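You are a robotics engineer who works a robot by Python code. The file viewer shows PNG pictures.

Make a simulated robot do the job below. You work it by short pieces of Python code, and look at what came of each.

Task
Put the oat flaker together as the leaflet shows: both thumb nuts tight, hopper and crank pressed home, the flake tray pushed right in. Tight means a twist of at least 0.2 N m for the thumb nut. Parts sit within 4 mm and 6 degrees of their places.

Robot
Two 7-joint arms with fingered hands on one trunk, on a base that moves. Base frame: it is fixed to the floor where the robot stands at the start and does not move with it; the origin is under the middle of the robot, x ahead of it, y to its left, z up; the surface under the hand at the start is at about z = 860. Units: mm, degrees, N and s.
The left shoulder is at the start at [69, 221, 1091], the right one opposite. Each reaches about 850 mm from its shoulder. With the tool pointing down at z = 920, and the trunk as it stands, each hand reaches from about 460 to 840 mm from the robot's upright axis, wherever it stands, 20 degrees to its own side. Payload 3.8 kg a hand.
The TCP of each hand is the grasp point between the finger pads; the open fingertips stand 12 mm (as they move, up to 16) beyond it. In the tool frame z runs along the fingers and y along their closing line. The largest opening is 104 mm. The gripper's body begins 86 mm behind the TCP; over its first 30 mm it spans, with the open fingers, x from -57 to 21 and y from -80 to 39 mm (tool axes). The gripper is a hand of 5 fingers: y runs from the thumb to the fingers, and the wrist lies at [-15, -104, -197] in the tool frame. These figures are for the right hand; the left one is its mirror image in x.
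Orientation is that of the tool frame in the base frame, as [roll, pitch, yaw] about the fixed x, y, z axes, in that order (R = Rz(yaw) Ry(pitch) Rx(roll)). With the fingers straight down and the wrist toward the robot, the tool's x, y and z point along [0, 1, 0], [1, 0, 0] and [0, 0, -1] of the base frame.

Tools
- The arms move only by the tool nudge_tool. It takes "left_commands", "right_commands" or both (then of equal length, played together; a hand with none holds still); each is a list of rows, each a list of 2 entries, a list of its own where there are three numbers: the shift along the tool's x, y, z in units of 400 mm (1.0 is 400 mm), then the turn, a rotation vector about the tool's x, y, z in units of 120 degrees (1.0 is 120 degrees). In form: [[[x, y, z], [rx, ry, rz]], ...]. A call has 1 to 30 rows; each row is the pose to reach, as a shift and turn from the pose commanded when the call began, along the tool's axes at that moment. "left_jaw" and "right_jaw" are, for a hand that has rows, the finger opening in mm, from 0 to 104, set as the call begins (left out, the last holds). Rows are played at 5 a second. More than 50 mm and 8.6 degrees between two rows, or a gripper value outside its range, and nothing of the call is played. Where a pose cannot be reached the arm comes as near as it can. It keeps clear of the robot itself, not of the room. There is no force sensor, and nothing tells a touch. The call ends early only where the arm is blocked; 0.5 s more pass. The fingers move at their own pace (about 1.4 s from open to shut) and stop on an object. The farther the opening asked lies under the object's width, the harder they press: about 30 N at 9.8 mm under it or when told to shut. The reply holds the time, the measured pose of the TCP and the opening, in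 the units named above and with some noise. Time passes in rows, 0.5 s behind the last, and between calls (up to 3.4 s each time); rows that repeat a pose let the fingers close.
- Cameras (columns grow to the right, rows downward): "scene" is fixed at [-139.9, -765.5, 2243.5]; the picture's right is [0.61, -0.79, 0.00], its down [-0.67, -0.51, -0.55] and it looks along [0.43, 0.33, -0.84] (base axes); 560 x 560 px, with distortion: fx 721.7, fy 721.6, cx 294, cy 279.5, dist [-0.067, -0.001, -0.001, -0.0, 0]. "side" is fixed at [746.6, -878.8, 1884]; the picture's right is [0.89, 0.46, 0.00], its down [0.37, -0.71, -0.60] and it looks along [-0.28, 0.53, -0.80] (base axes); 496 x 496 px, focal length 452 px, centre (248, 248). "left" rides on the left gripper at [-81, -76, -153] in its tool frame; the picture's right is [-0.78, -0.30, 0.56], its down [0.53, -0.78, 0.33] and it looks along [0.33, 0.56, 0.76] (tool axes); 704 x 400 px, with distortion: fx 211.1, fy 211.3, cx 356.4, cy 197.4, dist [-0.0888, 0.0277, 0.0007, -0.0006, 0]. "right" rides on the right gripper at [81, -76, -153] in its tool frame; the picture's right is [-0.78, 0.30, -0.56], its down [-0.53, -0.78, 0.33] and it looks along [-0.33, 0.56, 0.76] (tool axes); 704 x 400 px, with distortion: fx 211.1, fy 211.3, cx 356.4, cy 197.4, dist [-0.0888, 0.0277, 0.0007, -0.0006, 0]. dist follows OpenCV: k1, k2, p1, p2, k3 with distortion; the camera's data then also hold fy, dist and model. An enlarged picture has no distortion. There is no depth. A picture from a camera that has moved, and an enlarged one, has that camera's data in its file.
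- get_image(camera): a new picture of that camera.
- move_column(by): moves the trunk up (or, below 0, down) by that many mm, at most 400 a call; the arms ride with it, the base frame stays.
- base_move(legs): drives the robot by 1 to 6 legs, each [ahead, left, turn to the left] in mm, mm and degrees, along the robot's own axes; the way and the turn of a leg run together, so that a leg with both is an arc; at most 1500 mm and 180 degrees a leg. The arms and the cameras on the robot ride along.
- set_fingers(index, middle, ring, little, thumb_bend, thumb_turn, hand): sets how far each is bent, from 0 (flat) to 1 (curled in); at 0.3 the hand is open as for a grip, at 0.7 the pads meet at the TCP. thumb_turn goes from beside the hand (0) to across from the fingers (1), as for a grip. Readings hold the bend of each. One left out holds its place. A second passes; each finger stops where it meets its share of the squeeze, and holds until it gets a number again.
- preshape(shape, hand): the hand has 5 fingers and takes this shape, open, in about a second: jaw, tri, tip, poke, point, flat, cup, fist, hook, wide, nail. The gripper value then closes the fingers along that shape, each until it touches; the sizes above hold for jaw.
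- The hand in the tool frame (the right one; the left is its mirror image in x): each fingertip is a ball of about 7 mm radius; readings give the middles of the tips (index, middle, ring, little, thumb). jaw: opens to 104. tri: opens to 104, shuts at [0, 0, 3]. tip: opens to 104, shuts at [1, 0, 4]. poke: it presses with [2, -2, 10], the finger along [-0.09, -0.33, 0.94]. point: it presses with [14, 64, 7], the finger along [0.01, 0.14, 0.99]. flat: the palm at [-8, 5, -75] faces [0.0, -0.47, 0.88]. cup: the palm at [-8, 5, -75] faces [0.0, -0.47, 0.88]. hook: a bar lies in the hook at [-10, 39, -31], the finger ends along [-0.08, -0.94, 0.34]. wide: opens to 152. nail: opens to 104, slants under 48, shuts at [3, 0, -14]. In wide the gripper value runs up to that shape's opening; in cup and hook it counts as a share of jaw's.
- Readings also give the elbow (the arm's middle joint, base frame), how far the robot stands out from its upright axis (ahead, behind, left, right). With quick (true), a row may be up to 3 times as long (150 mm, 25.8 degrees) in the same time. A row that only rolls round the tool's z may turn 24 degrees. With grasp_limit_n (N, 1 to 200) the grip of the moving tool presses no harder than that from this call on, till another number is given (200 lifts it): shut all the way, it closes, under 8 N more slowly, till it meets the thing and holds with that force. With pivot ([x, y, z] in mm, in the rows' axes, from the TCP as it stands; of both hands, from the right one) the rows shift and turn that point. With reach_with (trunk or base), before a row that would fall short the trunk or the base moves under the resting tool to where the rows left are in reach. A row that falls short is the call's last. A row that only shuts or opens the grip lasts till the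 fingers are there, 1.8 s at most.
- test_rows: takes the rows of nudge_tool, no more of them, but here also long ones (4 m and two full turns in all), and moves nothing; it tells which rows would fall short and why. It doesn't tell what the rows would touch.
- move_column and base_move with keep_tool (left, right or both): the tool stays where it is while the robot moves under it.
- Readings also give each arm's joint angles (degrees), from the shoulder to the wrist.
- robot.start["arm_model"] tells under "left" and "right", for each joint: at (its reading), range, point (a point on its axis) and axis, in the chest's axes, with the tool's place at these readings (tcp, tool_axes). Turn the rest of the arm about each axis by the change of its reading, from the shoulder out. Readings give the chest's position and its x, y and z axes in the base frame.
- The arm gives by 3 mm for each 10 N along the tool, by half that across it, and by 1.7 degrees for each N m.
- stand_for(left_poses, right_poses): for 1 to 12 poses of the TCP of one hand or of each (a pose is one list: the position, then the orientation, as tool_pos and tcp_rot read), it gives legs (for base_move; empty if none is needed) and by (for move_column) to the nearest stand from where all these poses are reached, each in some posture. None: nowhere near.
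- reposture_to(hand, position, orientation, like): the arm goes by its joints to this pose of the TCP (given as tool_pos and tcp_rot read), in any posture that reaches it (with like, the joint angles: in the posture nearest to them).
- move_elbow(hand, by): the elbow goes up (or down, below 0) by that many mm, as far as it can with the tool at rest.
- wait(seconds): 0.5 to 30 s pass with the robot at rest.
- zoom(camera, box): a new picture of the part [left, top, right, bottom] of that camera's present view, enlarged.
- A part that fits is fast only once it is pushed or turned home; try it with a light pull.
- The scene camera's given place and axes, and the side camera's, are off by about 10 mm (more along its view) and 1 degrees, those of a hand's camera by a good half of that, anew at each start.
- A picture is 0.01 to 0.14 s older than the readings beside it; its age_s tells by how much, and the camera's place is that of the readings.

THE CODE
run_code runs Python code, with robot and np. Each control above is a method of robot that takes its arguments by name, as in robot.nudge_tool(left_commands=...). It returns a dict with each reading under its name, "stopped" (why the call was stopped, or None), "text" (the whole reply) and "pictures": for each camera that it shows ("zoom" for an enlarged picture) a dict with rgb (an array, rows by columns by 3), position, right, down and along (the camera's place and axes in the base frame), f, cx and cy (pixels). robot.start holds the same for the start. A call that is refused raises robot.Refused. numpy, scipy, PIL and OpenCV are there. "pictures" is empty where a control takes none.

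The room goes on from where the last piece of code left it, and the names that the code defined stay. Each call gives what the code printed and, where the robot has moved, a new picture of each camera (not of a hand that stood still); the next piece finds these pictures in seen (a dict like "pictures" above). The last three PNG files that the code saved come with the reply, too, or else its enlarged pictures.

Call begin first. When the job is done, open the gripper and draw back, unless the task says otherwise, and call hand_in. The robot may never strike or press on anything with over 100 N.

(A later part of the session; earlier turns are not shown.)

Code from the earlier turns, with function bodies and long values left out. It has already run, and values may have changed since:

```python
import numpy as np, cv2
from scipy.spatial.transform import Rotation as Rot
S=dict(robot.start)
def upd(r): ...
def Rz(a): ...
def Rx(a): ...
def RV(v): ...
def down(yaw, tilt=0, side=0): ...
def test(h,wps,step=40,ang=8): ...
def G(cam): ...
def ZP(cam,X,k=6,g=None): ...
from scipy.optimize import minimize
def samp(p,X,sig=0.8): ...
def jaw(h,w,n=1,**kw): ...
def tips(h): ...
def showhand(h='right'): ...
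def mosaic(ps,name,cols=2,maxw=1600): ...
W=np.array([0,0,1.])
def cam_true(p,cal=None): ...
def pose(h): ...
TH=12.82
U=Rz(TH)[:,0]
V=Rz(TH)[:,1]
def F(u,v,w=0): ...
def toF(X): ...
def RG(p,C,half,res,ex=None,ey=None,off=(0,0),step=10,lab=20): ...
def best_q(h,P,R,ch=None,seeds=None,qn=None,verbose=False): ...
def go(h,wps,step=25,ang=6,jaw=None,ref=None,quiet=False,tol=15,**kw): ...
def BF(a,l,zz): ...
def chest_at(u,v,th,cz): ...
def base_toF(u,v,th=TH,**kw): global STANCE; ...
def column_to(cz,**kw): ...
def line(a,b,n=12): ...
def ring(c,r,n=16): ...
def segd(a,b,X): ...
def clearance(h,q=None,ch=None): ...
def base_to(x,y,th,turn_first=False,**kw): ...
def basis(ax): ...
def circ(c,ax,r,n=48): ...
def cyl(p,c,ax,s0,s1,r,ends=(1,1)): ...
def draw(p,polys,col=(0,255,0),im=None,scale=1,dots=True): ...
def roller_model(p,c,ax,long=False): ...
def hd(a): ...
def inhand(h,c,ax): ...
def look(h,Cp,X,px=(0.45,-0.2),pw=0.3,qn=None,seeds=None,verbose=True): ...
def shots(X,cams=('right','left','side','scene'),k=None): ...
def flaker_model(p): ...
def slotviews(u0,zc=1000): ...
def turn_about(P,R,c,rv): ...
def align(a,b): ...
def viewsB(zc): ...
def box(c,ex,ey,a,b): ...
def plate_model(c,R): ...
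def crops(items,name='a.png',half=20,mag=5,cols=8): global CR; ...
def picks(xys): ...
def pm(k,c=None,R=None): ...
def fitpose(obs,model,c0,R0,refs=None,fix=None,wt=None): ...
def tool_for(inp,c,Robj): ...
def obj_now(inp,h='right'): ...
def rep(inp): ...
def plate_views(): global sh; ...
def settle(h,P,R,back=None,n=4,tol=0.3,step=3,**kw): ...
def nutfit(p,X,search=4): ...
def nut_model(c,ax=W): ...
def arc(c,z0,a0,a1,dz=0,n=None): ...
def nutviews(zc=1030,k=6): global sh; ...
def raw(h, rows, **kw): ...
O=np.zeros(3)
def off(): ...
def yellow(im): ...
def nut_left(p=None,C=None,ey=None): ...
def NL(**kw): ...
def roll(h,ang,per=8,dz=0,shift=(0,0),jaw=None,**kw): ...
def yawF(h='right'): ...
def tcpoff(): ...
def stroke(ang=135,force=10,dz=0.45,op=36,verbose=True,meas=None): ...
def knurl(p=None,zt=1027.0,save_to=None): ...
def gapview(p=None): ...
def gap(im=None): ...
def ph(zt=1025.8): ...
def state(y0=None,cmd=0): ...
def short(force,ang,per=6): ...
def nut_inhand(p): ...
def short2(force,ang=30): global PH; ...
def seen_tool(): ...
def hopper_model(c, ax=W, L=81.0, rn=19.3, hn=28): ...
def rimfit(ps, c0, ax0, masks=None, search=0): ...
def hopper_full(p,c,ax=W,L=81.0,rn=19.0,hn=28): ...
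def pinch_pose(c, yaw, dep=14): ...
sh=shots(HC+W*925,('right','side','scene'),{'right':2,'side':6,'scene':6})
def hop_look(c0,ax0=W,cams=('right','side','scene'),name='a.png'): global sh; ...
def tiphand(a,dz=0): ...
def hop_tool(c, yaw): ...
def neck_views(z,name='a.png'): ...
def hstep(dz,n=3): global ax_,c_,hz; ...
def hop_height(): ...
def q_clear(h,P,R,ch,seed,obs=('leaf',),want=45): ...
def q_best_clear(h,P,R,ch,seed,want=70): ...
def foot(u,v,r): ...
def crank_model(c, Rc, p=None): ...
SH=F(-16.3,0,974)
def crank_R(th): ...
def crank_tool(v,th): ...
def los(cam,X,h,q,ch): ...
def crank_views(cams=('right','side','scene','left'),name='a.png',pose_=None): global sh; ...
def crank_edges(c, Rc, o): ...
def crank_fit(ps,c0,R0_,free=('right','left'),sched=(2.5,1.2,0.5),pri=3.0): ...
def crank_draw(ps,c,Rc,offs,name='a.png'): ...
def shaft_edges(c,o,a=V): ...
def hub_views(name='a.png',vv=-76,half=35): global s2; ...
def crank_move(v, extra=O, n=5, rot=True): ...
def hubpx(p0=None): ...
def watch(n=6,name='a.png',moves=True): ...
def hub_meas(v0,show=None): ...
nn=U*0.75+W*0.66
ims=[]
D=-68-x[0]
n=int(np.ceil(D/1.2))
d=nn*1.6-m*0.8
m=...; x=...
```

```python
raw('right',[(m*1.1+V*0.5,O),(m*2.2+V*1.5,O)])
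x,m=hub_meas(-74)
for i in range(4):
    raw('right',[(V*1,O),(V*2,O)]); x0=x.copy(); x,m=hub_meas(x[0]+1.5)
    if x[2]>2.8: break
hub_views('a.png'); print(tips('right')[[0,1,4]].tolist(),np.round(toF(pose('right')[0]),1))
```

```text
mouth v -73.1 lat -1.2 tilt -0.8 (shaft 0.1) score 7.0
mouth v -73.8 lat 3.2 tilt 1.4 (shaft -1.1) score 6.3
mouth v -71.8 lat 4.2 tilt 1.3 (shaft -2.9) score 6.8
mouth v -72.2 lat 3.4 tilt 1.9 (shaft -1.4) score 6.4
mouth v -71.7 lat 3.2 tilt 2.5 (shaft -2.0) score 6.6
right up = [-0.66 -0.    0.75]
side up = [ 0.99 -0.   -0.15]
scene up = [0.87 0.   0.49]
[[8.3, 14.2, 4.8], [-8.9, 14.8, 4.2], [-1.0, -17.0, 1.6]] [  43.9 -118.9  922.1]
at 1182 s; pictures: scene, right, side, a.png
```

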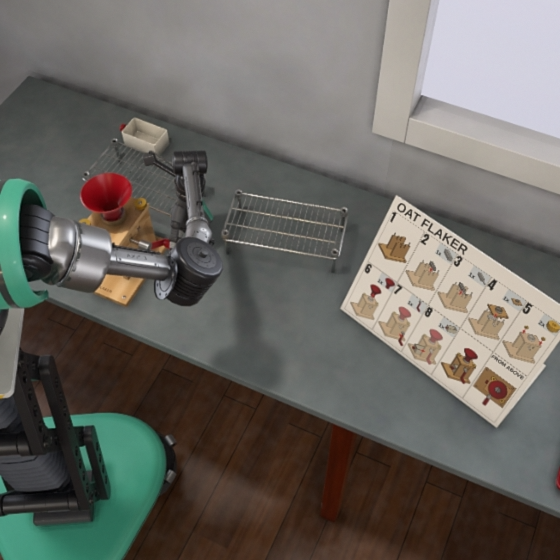

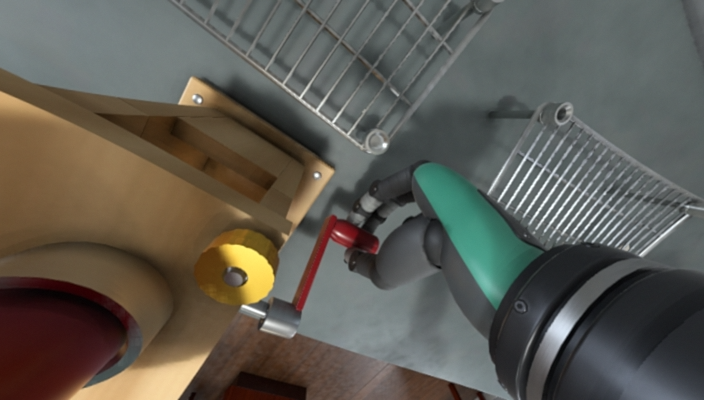

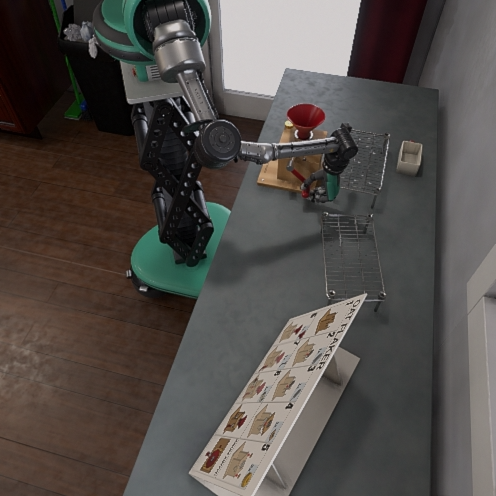

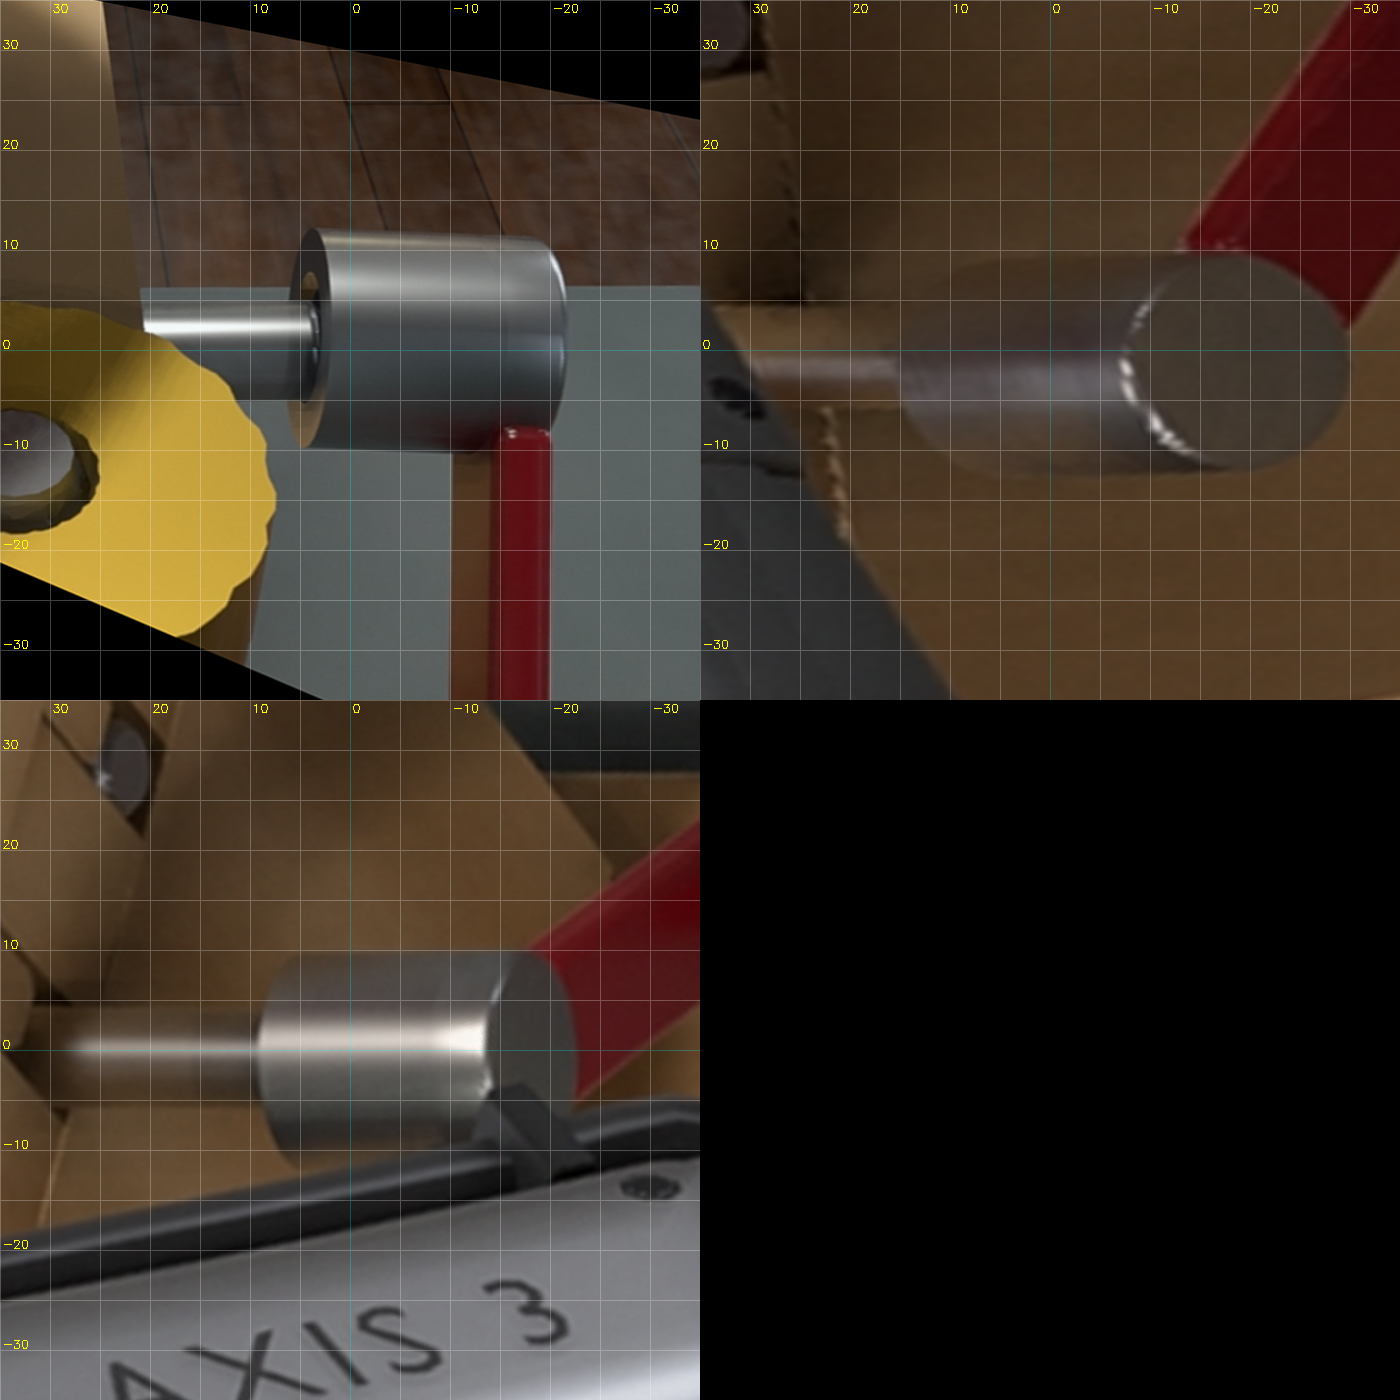

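```python
def hub_meas(v0,show=None):
    Xc=SH+V*-76; p=ZP('right',Xc+V*(v0+76-8)*0.7,3.6); o,_=cam_true(p); _,_,m=shaft_edges(Xc,o); m=m if m@W>0 else -m
    def esc(P,N,dd): return np.sqrt(np.minimum(np.linalg.norm(samp(p,P+N*dd)-samp(p,P-N*dd),axis=1),90)+1).mean()
    def pose_(x):
        a=V*np.cos(np.radians(x[2]))+m*np.sin(np.radians(x[2])); r=-m*np.cos(np.radians(x[2]))+V*np.sin(np.radians(x[2]))
        return SH+V*x[0]+m*x[1],np.c_[r,a,np.cross(r,a)]
    def edges(x):
        P,N=crank_edges(*pose_(x),o); keep=np.r_[0:28,48:len(P)-28]; return P[keep],N[keep]
    g=[(v0+a,b,b*0.8) for a in np.arange(-7,7.1,1.0) for b in np.arange(-4,4.1,1.)]
    x=np.array(max(g,key=lambda x:esc(*edges(x),0.9)))
    for dd in (0.8,0.3):
        o_=minimize(lambda x:-esc(*edges(x),dd),x,method='Nelder-Mead',options=dict(xatol=.03,fatol=1e-3,initial_simplex=x+np.vstack([np.zeros(3),np.diag([.7,.7,2])]))); x=o_.x
    # shaft from its bright highlight (2.5 mm above its axis in this view)
    ss=np.arange(-1,6,0.05); s0=max(5,x[0]+76+3.5)
    br=[samp(p,np.array([Xc+V*s+m*t for s in np.linspace(s0,s0+4,5)])).sum() for t in ss]; br=np.array(br); w_=np.maximum(br-br.max()*0.93,0); xs=(w_@ss)/w_.sum()-2.55
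    x=x.copy(); x[1]-=xs
    if show is not None: show.append(RG(p,Xc+V*2,25,0.1,ex=m,ey=V,step=5,lab=10))
    print('mouth v %.1f lat %.1f tilt %.1f (shaft %.1f) score %.1f'%(*x,xs,-o_.fun)); return x,m
ims=[]; x,m=hub_meas(-71.7,ims)
for i in range(4):
    raw('right',[(m*-0.5,O),(m*-1.0,O)]); x,m=hub_meas(x[0]+1,ims)
    if x[0]>-69.8: break
mosaic(ims,'a.png',3); print(tips('right')[[0,1,4]].tolist(),np.round(toF(pose('right')[0]),1))
```

```text
mouth v -71.7 lat 1.4 tilt 2.5 (shaft -0.2) score 6.7
mouth v -72.3 lat 1.4 tilt 3.2 (shaft 0.8) score 6.7
mouth v -69.7 lat -0.2 tilt 2.1 (shaft 0.6) score 6.4
[[8.3, 14.2, 4.8], [-7.8, 13.7, 4.0], [0.4, -17.2, 2.3]] [  44.7 -117.2  921.4]
at 1183 s; pictures: scene, side, a.png
```

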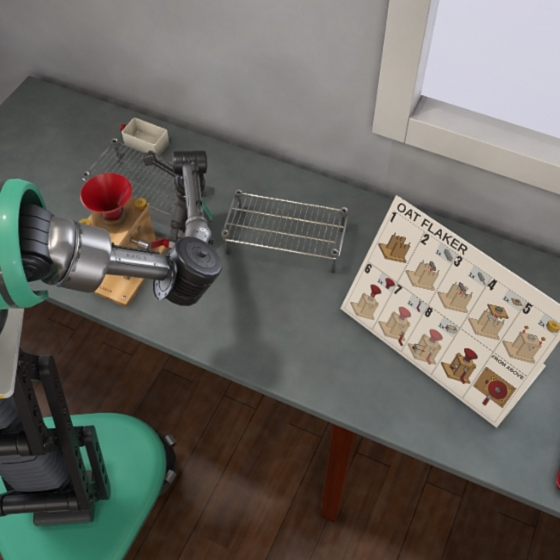

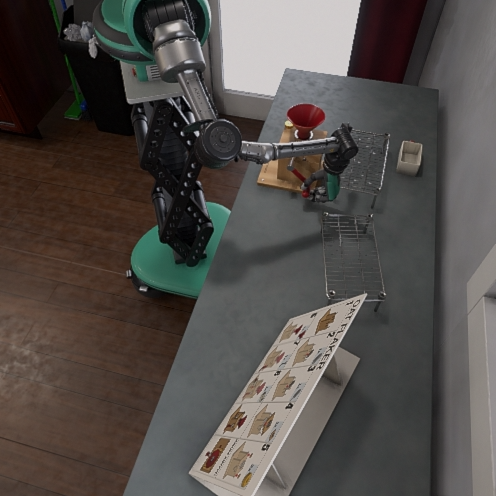

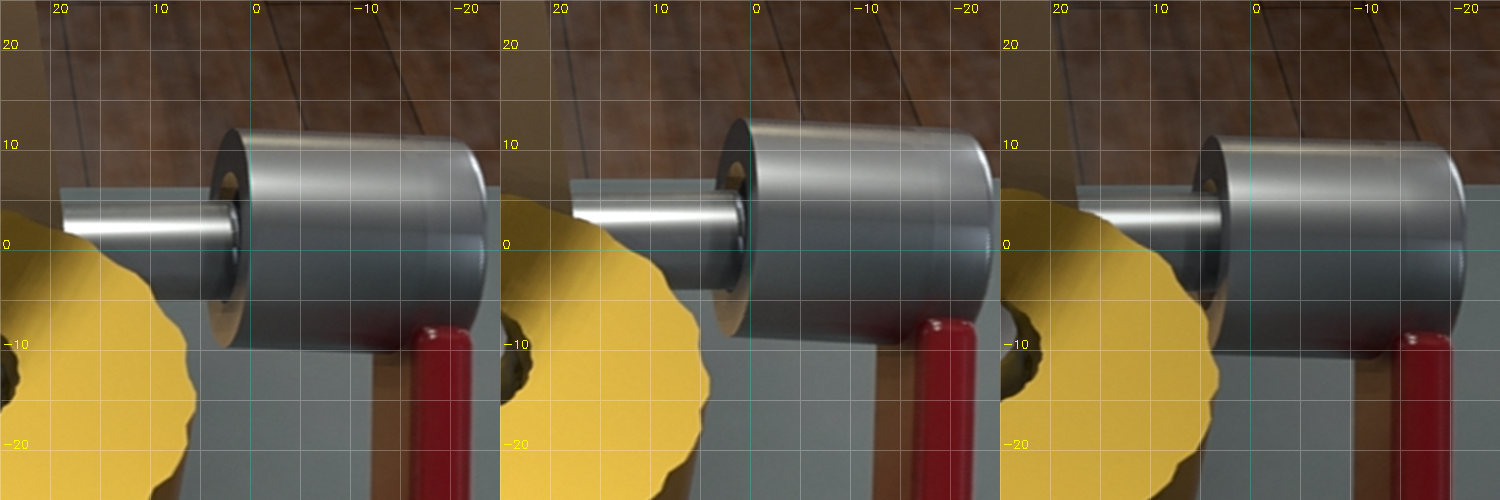

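```python
ims=[]
for i in range(4):
    raw('right',[(V*1+m*(0.3 if x[2]>1.8 else 0),O),(V*2+m*(0.6 if x[2]>1.8 else 0),O)]); x0=x.copy(); x,m=hub_meas(x[0]+2,ims)
    if x[0]>-63 or (x[2]>4.5): break
mosaic(ims,'b.png',3); print(tips('right')[[0,1,4]].tolist(),np.round(toF(pose('right')[0]),1))
hub_views('a.png',vv=-70)
```

```text
mouth v -66.2 lat -0.3 tilt 1.8 (shaft 1.2) score 5.7
mouth v -64.7 lat -1.1 tilt 0.3 (shaft 1.5) score 5.5
mouth v -63.7 lat 1.8 tilt 1.0 (shaft -1.0) score 5.0
mouth v -61.3 lat -0.0 tilt 2.5 (shaft -0.1) score 5.3
[[8.8, 13.2, 4.5], [-9.1, 13.5, 4.8], [-1.6, -18.1, 2.4]] [  43.8 -109.1  921.4]
right up = [-0.66 -0.    0.75]
side up = [ 0.99 -0.   -0.15]
scene up = [0.87 0.   0.49]
at 1186 s; pictures: scene, right, side, b.png, a.png
```

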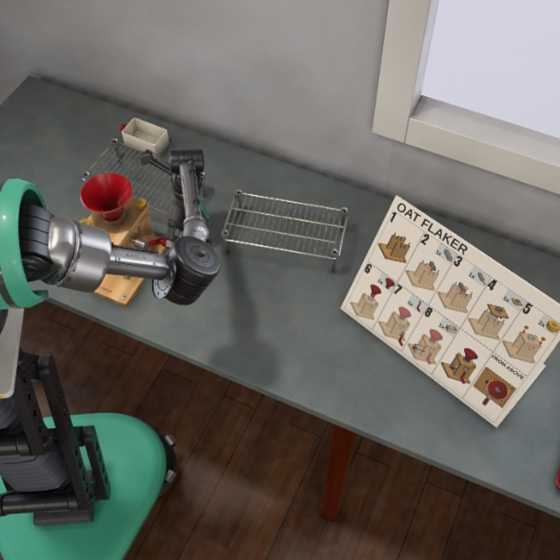

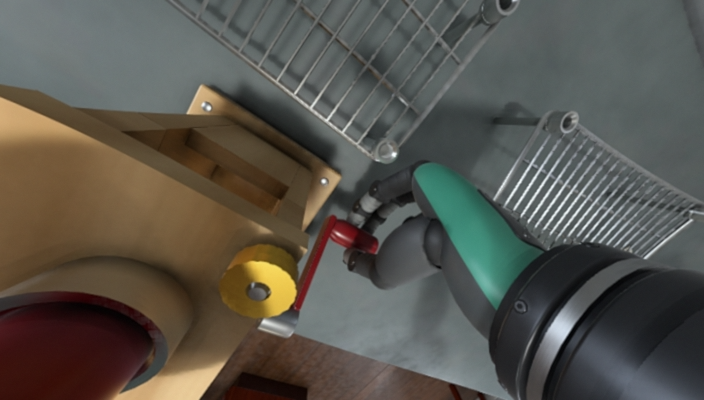

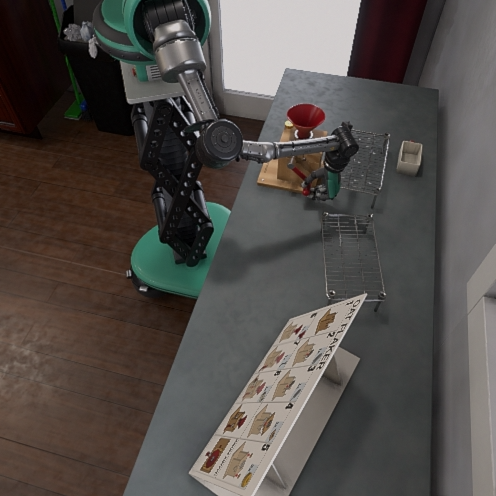

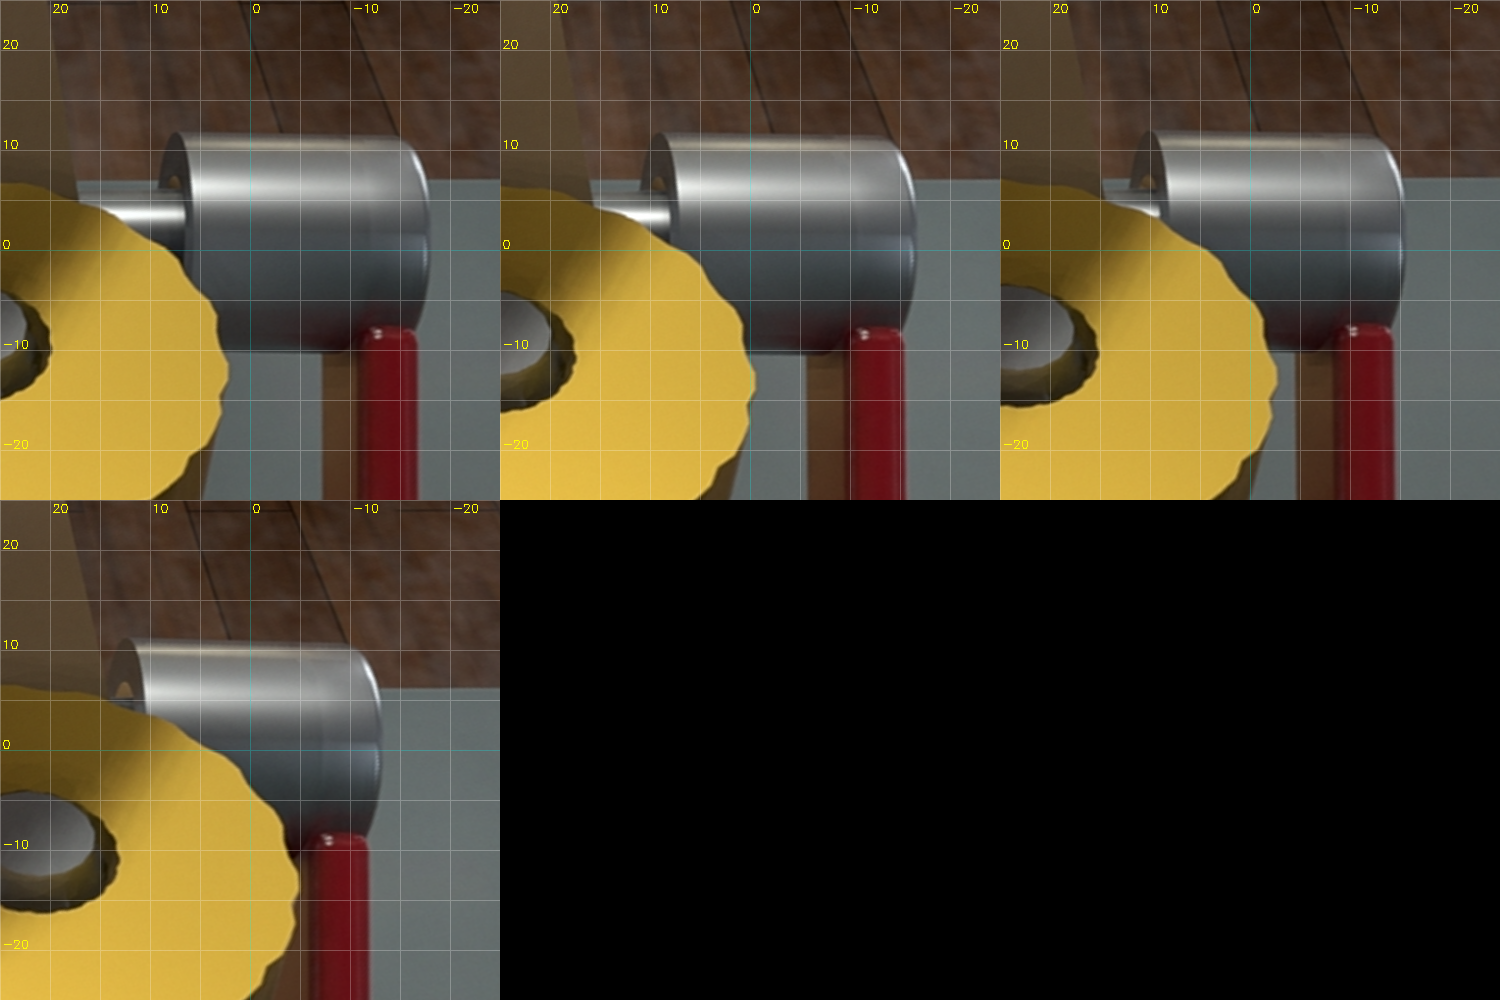

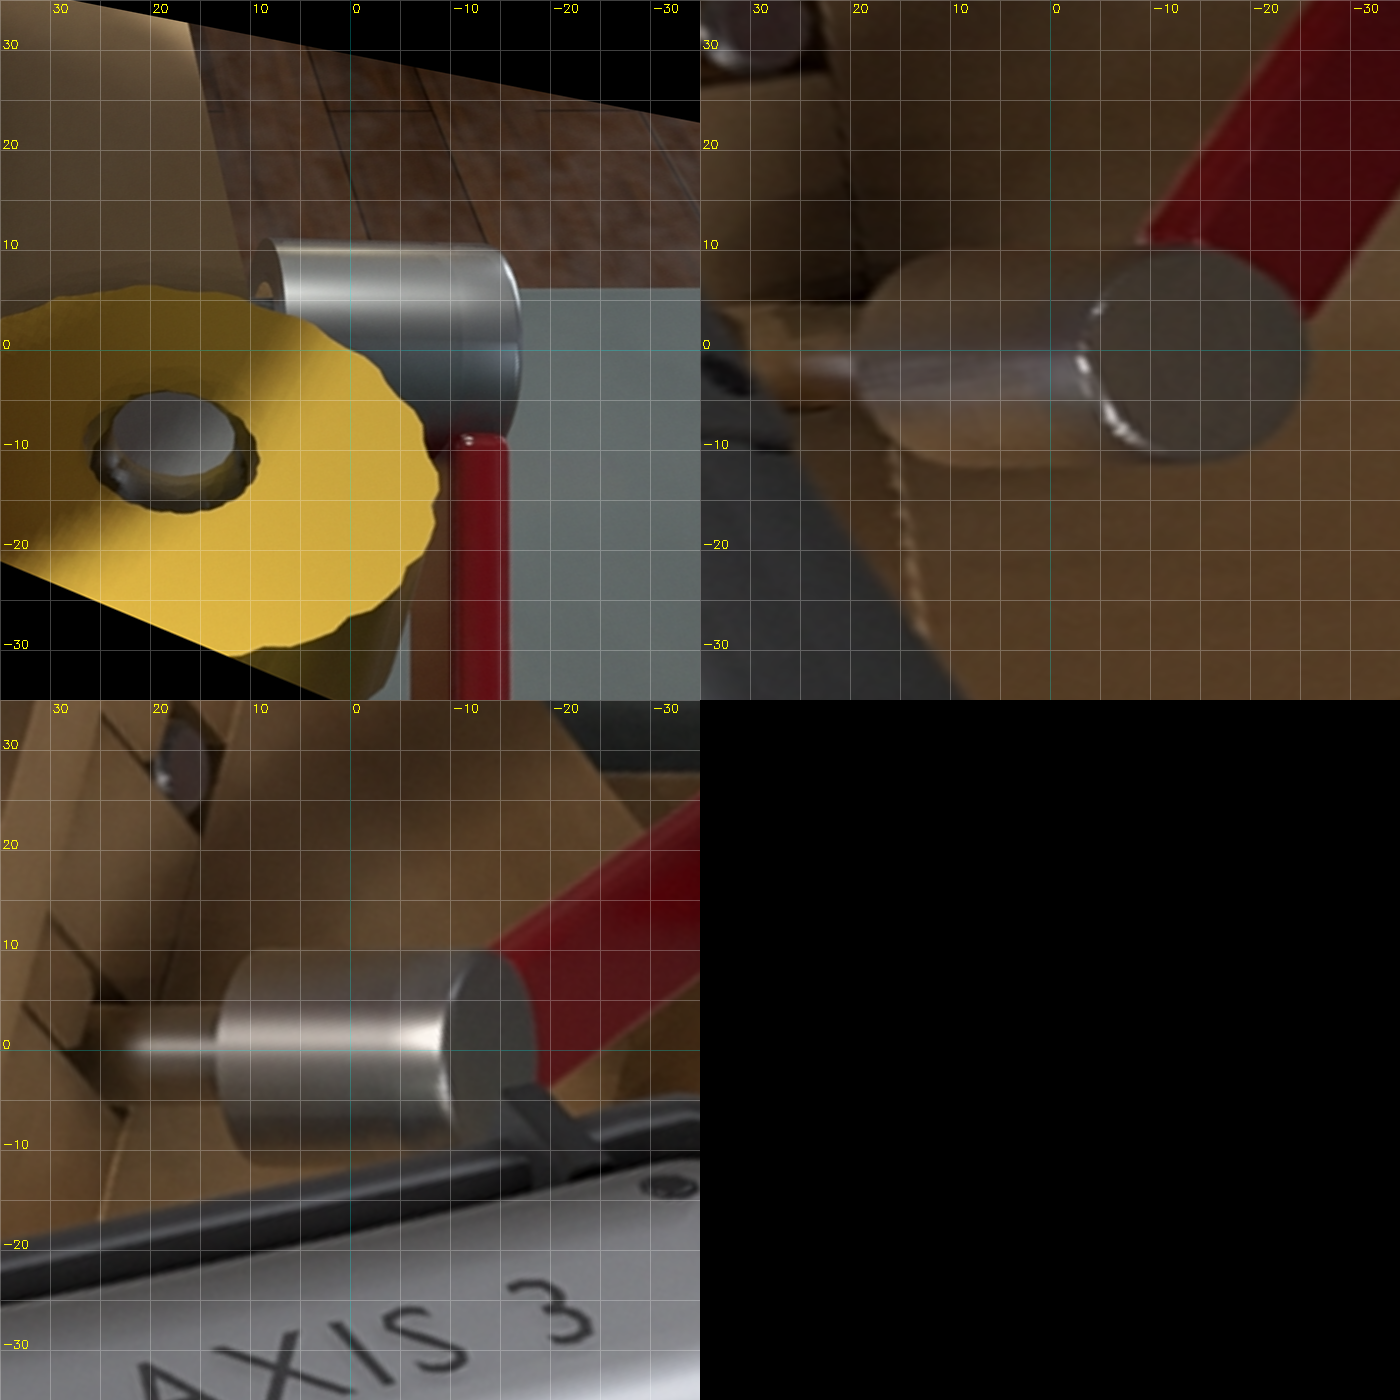

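```python
P,R=pose('right'); Cs=SH+V*-61; n=10; ang=15
rows=[((RV(V*ang*k/n)@(P-Cs)+Cs-P),V*ang*k/n) for k in range(1,n+1)]
print(np.round(toF(P+rows[-1][0])))
raw('right',rows); print(np.round(toF(pose('right')[0]),1),np.round(S['right_joint angles']),clearance('right'),tips('right')[[0,1,4]].tolist())
zs=ZP('side',F(30,-100,950),5); zc=ZP('scene',F(30,-100,950),6); gr=G('right')
mosaic([zs,zc,gr],'a.png',2)
```

```text
[  28. -109.  908.]
[  28.8 -109.8  906.7] [  19.   45.  -22.   66.   62. -100.   28.] {'flaker': (52, 'cam'), 'hopper': (68, 'cam'), 'rack1': (57, 'flange'), 'rack2': (74, 'flange')} [[8.8, 13.2, 4.5], [-9.1, 13.5, 4.8], [-0.3, -18.1, 3.3]]
at 1188 s; pictures: scene, right, side, a.png
```

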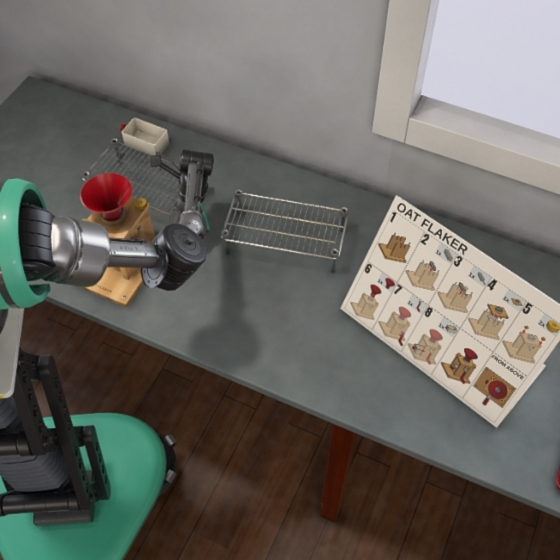

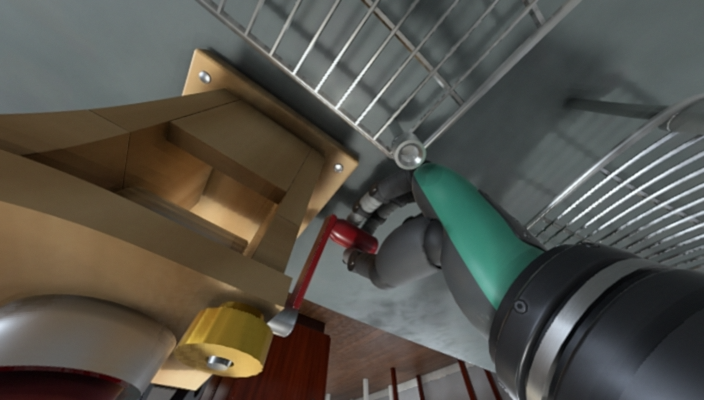

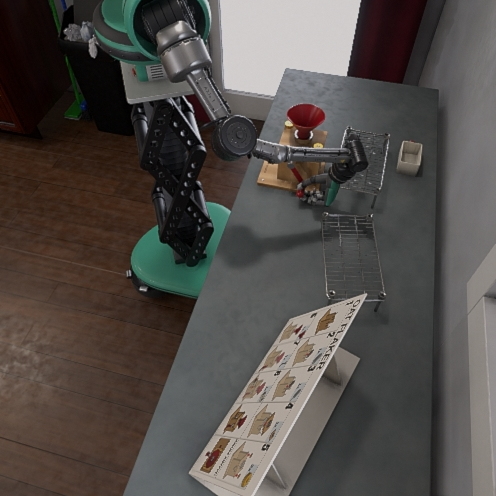

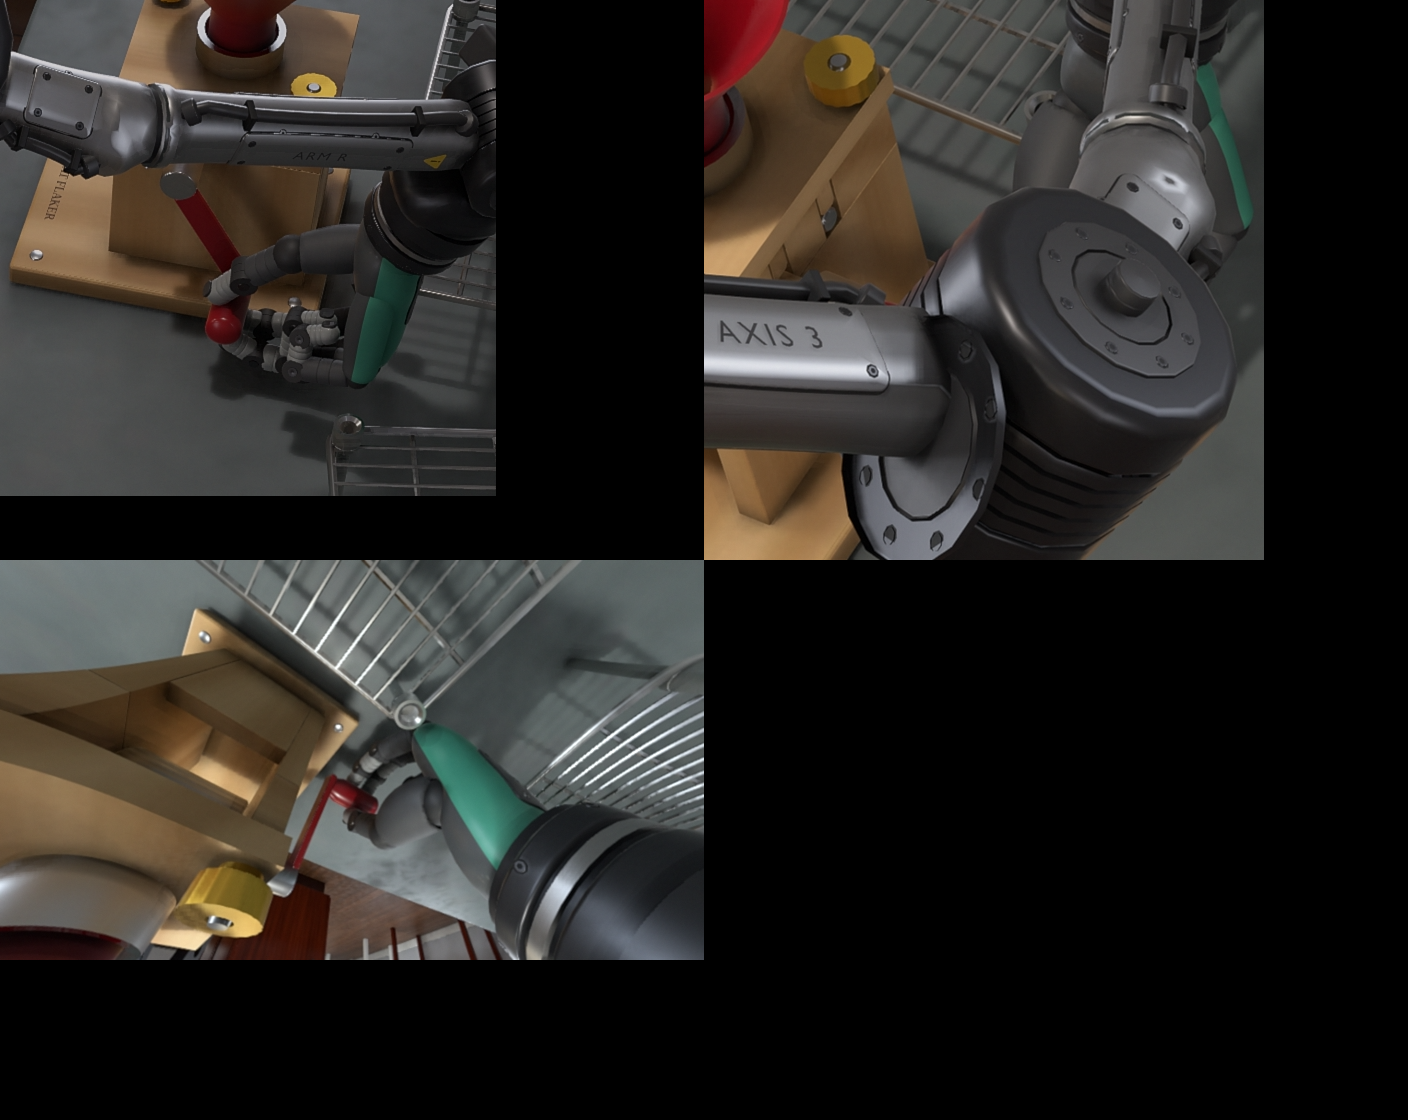

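```python
jaw('right',19,3); showhand(); i0=ZP('side',F(0,-100,935),6)
jaw('right',28,3); showhand(); ims=[i0,ZP('side',F(0,-100,935),6)]
for i in range(4):
    upd(robot.wait(seconds=1.1)); ims.append(ZP('side',F(0,-100,935),6))
mosaic(ims,'a.png',3)
```

```text
tri 18.4 [0.63, 0.63, 1.0, 1.0, 0.62, 1.0] [[9.1, 14.9, 4.2], [-7.7, 15.5, 5.0], [-25.0, -5.1, -65.6], [-37.0, -5.3, -70.4], [-0.3, -19.7, 3.3]]
tri 27.7 [0.59, 0.59, 0.96, 0.97, 0.6, 1.0] [[9.0, 21.2, 4.5], [-8.9, 20.5, 4.3], [-25.5, -7.8, -56.6], [-35.4, -8.5, -63.7], [0.2, -21.9, 3.3]]
at 1194 s; pictures: scene, right, side, a.png
```

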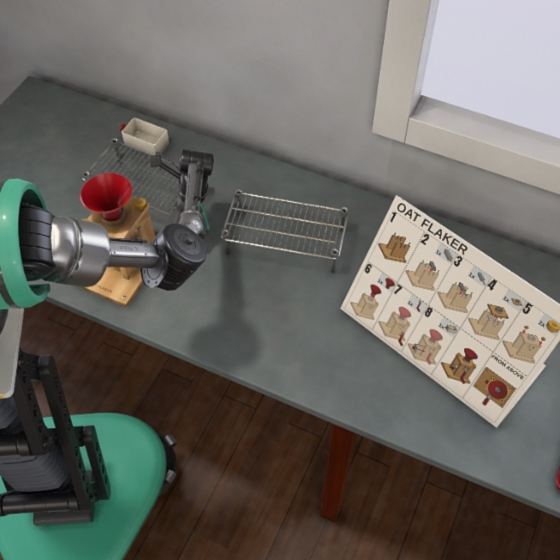

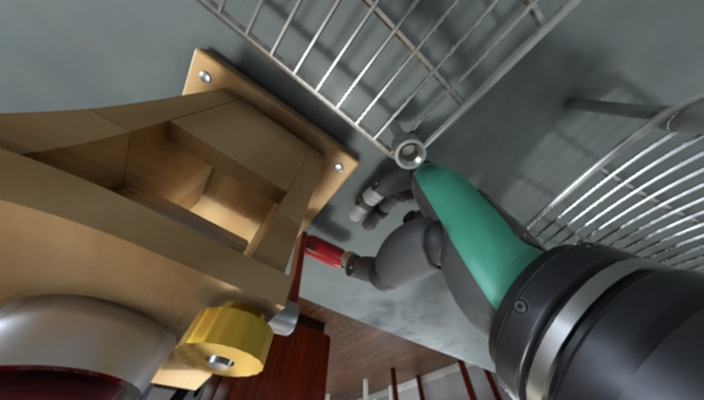

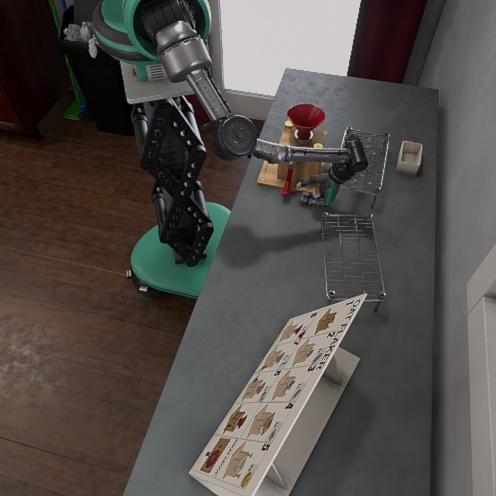

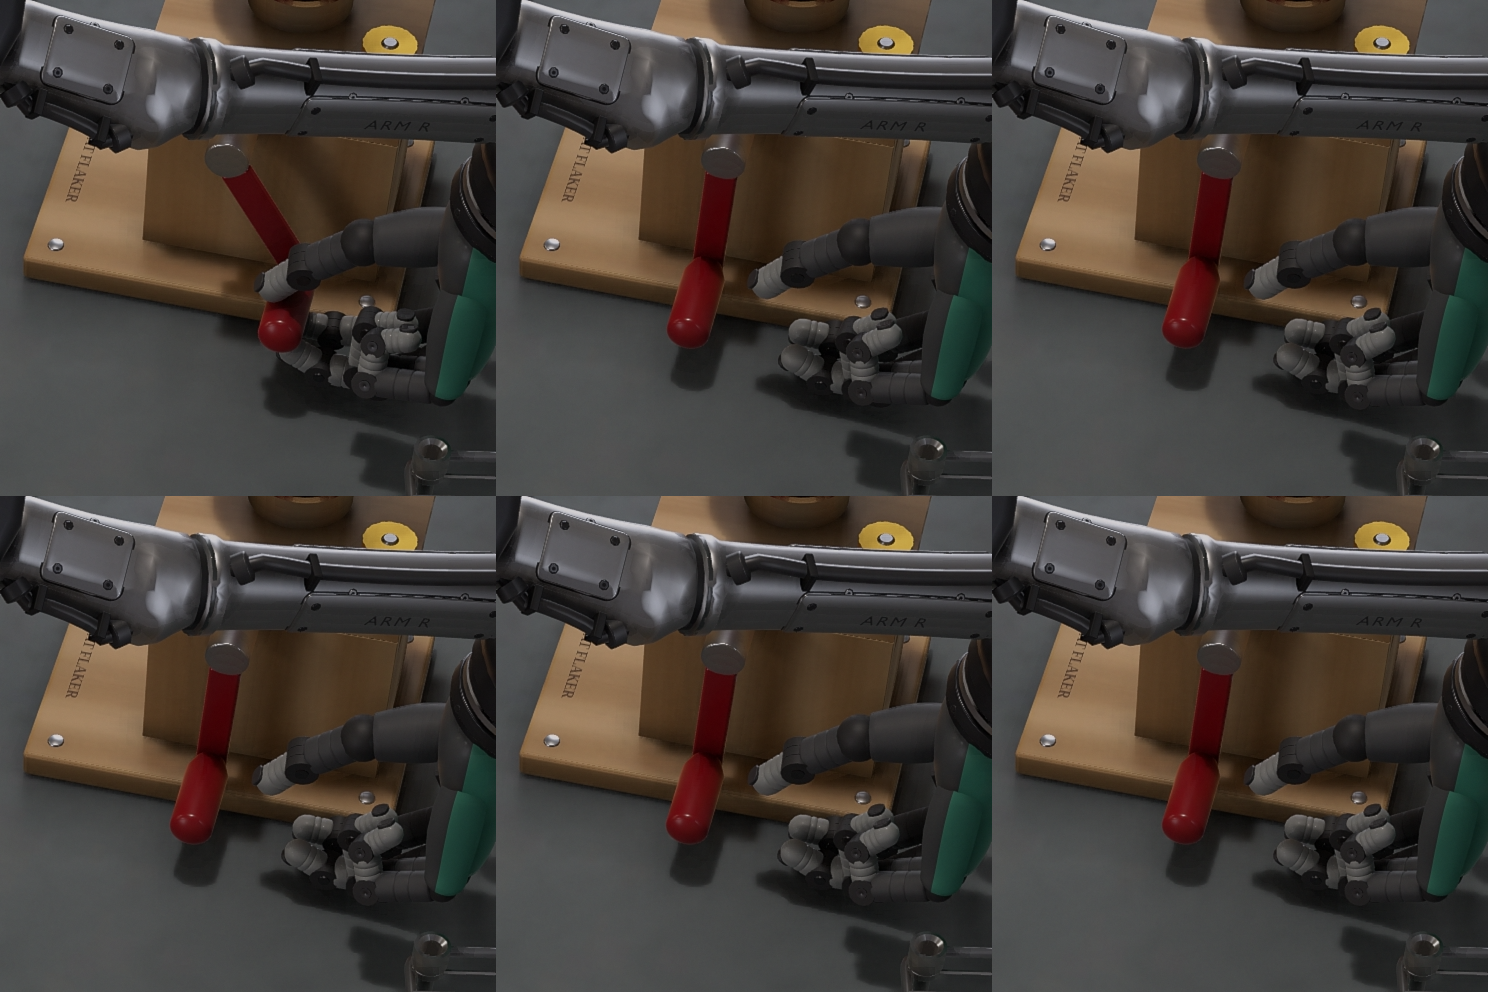

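```python
raw('right',[(V*-k+W*k*0.3,O) for k in (4,8,12,16,20)])
P,R=pose('right'); go('right',(P+W*50+U*5,RV(V*-15)@R),step=8,ang=3)
go('right',[(F(45,-150,1030),down(TH,-40)),(F(0,-260,1060),down(TH,-10))],step=15,ang=5)
c0=SH+V*-61.3; crank_views(('right','side','scene'),pose_=(c0,crank_R(90)))
ps={k:sh[k] for k in ('side','scene') if sh[k] is not None}
c,Rc,offs,s=crank_fit(ps,c0,crank_R(90),sched=(1.5,0.6)); print(toF(c),Rot.from_matrix(Rz(TH).T@Rc@crank_R(90).T@Rz(TH)).as_rotvec(degrees=True),s)
for s_ in (60,70,80):
  for sg in (1,):
    Rp=RV(U*s_)@down(TH,0); print(np.round(Rz(TH).T@Rp[:,2],2))
    cc,q,e,el=best_q('right',SH-V*90,Rp,verbose=False); print(s_,cc,np.round(q),e,np.round(toF(el)),clearance('right',q))
```

```text
right at [460.88   3.92 962.86] err [-1.07 -0.82 -0.9 ] [-0.07  0.19 -0.17] open 27.5 q [  1.  59. -10.  92.  66. -92.  38.]
right at [ 456.4  -128.57 1059.66] err [-1.25  0.87 -0.34] [-0.25 -0.26 -0.24] open 27.5 q [-51.  31.  54. 133.  48. -78.  20.]
[-16.27 -61.42 975.23] [ 4.31  2.15 -2.12] 8.192772269445127
[ 0.    0.87 -0.5 ]
60 2.0848986224402823 [-45.  12.  32. 112. 100. -43. -13.] 0.021951204150793976 [-437. -284. 1157.] {'flaker': (119, 'flange')}
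[ 0.    0.94 -0.34]
70 2.0022850343084917 [-44.  15.  30. 104. 118. -44. -23.] 0.006944283523053942 [-425. -292. 1157.] {'table': (106, 'flange')}
[ 0.    0.98 -0.17]
80 1.8624306192147633 [-48.  32.  16.  96. -18.  41. 130.] 0.03258389576099953 [-376. -351. 1194.] {'table': (79, 'wrist')}
at 1201 s; pictures: scene, right, side, a.png
```

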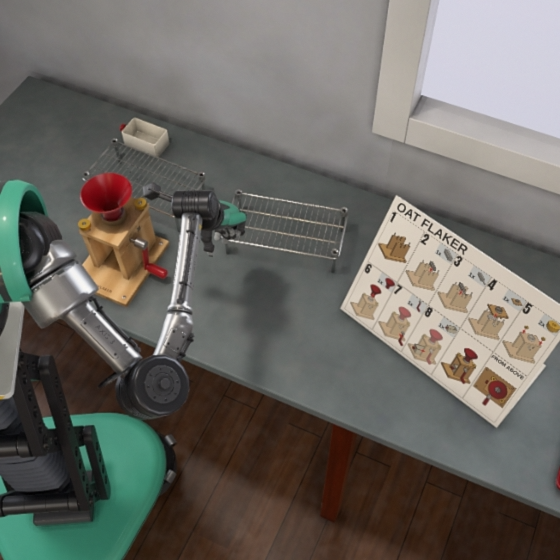

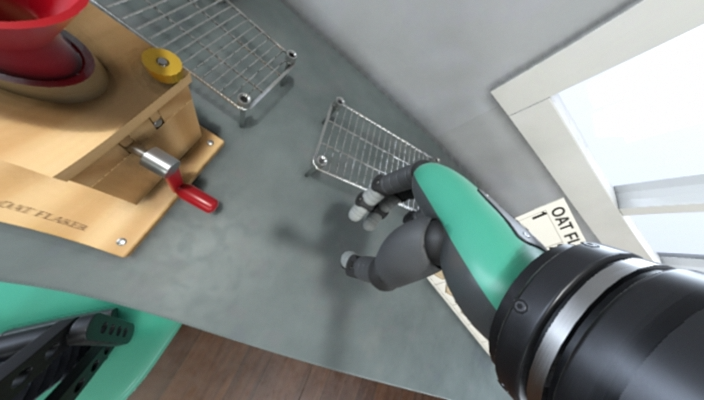

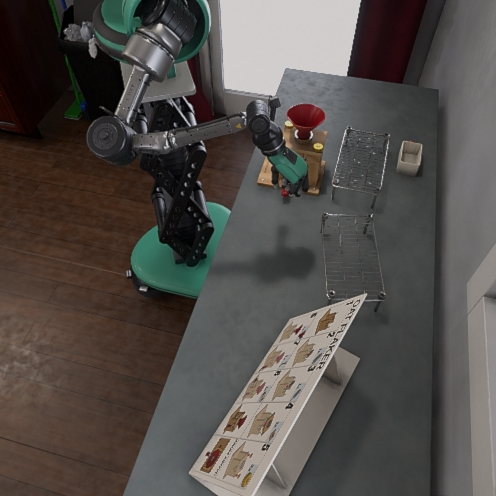

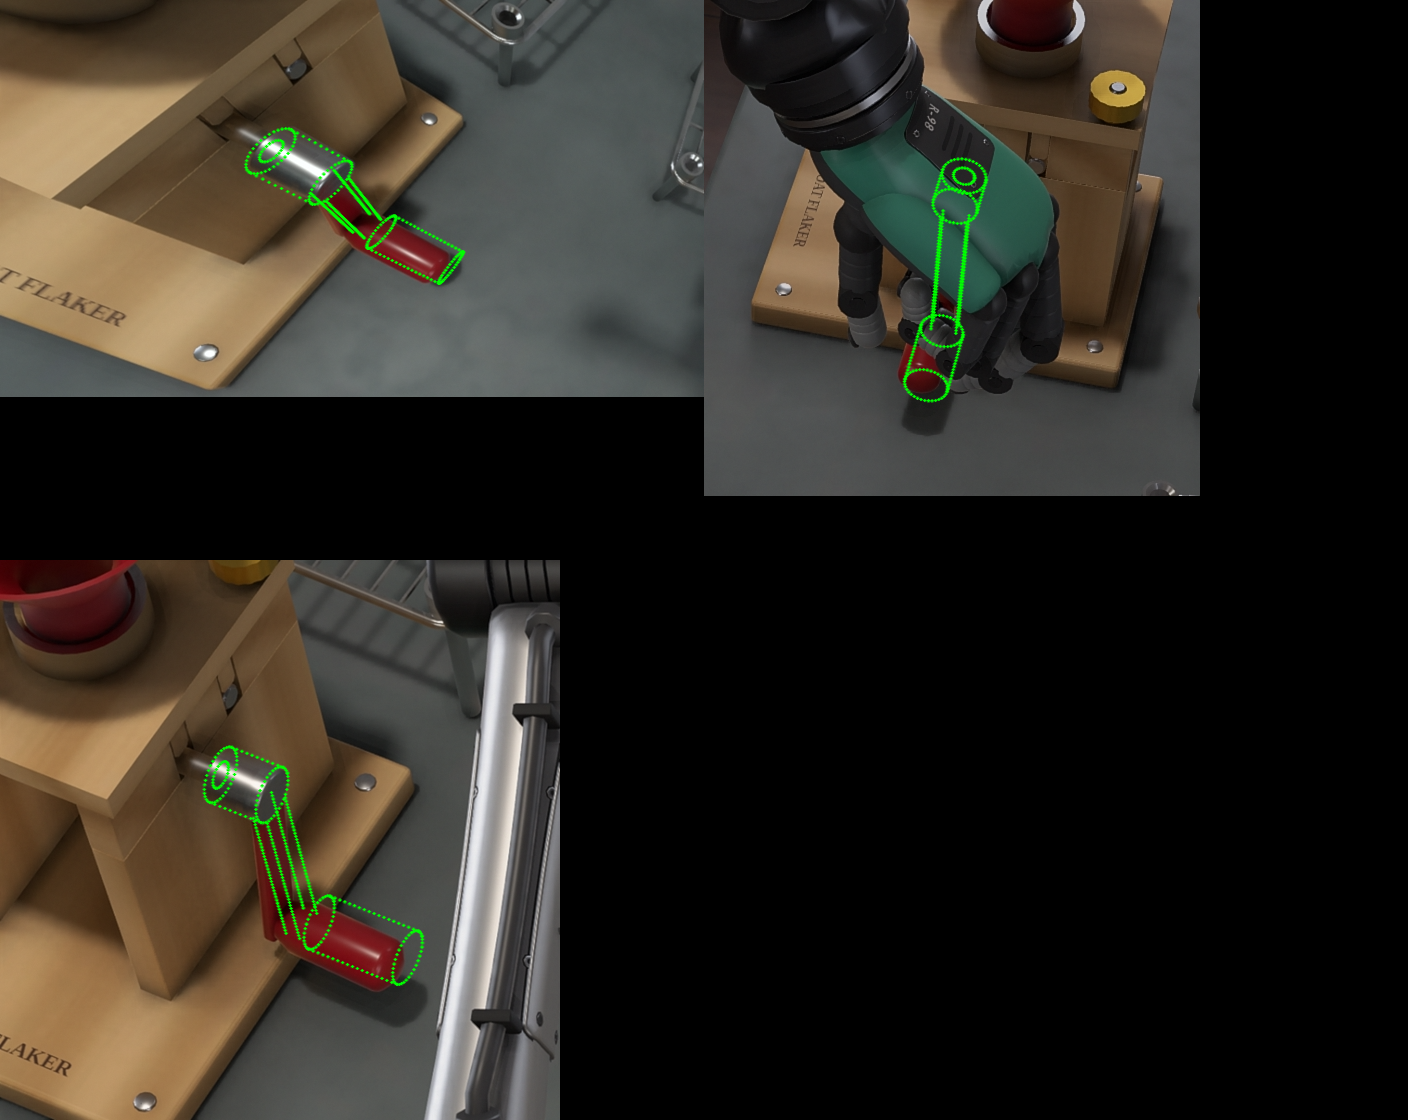

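```python
upd(robot.preshape(shape='tip',hand='right')); jaw('right',0,7,grasp_limit_n=15); showhand()
Rp=RV(U*72)@down(TH,0)
wps=[(F(0,-250,1020),RV(U*30)@down(TH,0)),(F(-16.3,-160,985),Rp),(F(-16.3,-110,975.3),Rp)]
print(test('right',wps))
go('right',wps[:2],step=15,ang=5); go('right',wps[2],step=8); print(clearance('right'))
hub_views('a.png',vv=-88); showhand()
```

```text
tip 0.0 [0.7, 1.0, 1.0, 1.0, 0.71, 1.0] [[2.2, 2.2, 4.2], [-9.4, -3.2, -58.0], [-24.4, -6.2, -63.7], [-35.7, -7.7, -69.8], [-1.4, -6.3, 1.7]]
every row is in reach
right fingertips at the last pose, as now bent (base frame): [[408.0, 17.0, 976.0], [417.0, -45.0, 985.0], [416.0, -56.0, 971.0], [417.0, -65.0, 963.0], [400.0, 12.0, 973.0]]
right at [418.7  -34.59 985.66] err [-0.87  0.96  0.66] [ 0.26 -0.22  0.21] open 0.0 q [-40.  11.  42.  97. 117. -60. -22.]
right at [410.19  12.63 973.96] err [ 1.72 -0.58 -1.34] [-0.19  0.4   0.19] open 0.0 q [-42.  13.  34. 101. 118. -51. -23.]
{'table': (103, 'flange')}
right up = [0.86 0.   0.5 ]
side up = [ 0.99 -0.   -0.15]
scene up = [0.87 0.   0.49]
tip 0.0 [0.7, 1.0, 1.0, 1.0, 0.71, 1.0] [[2.2, 2.2, 4.2], [-9.4, -3.2, -58.0], [-24.3, -4.7, -66.5], [-36.4, -6.1, -70.8], [-1.4, -6.3, 1.7]]
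at 1212 s; pictures: scene, right, side, a.png
```

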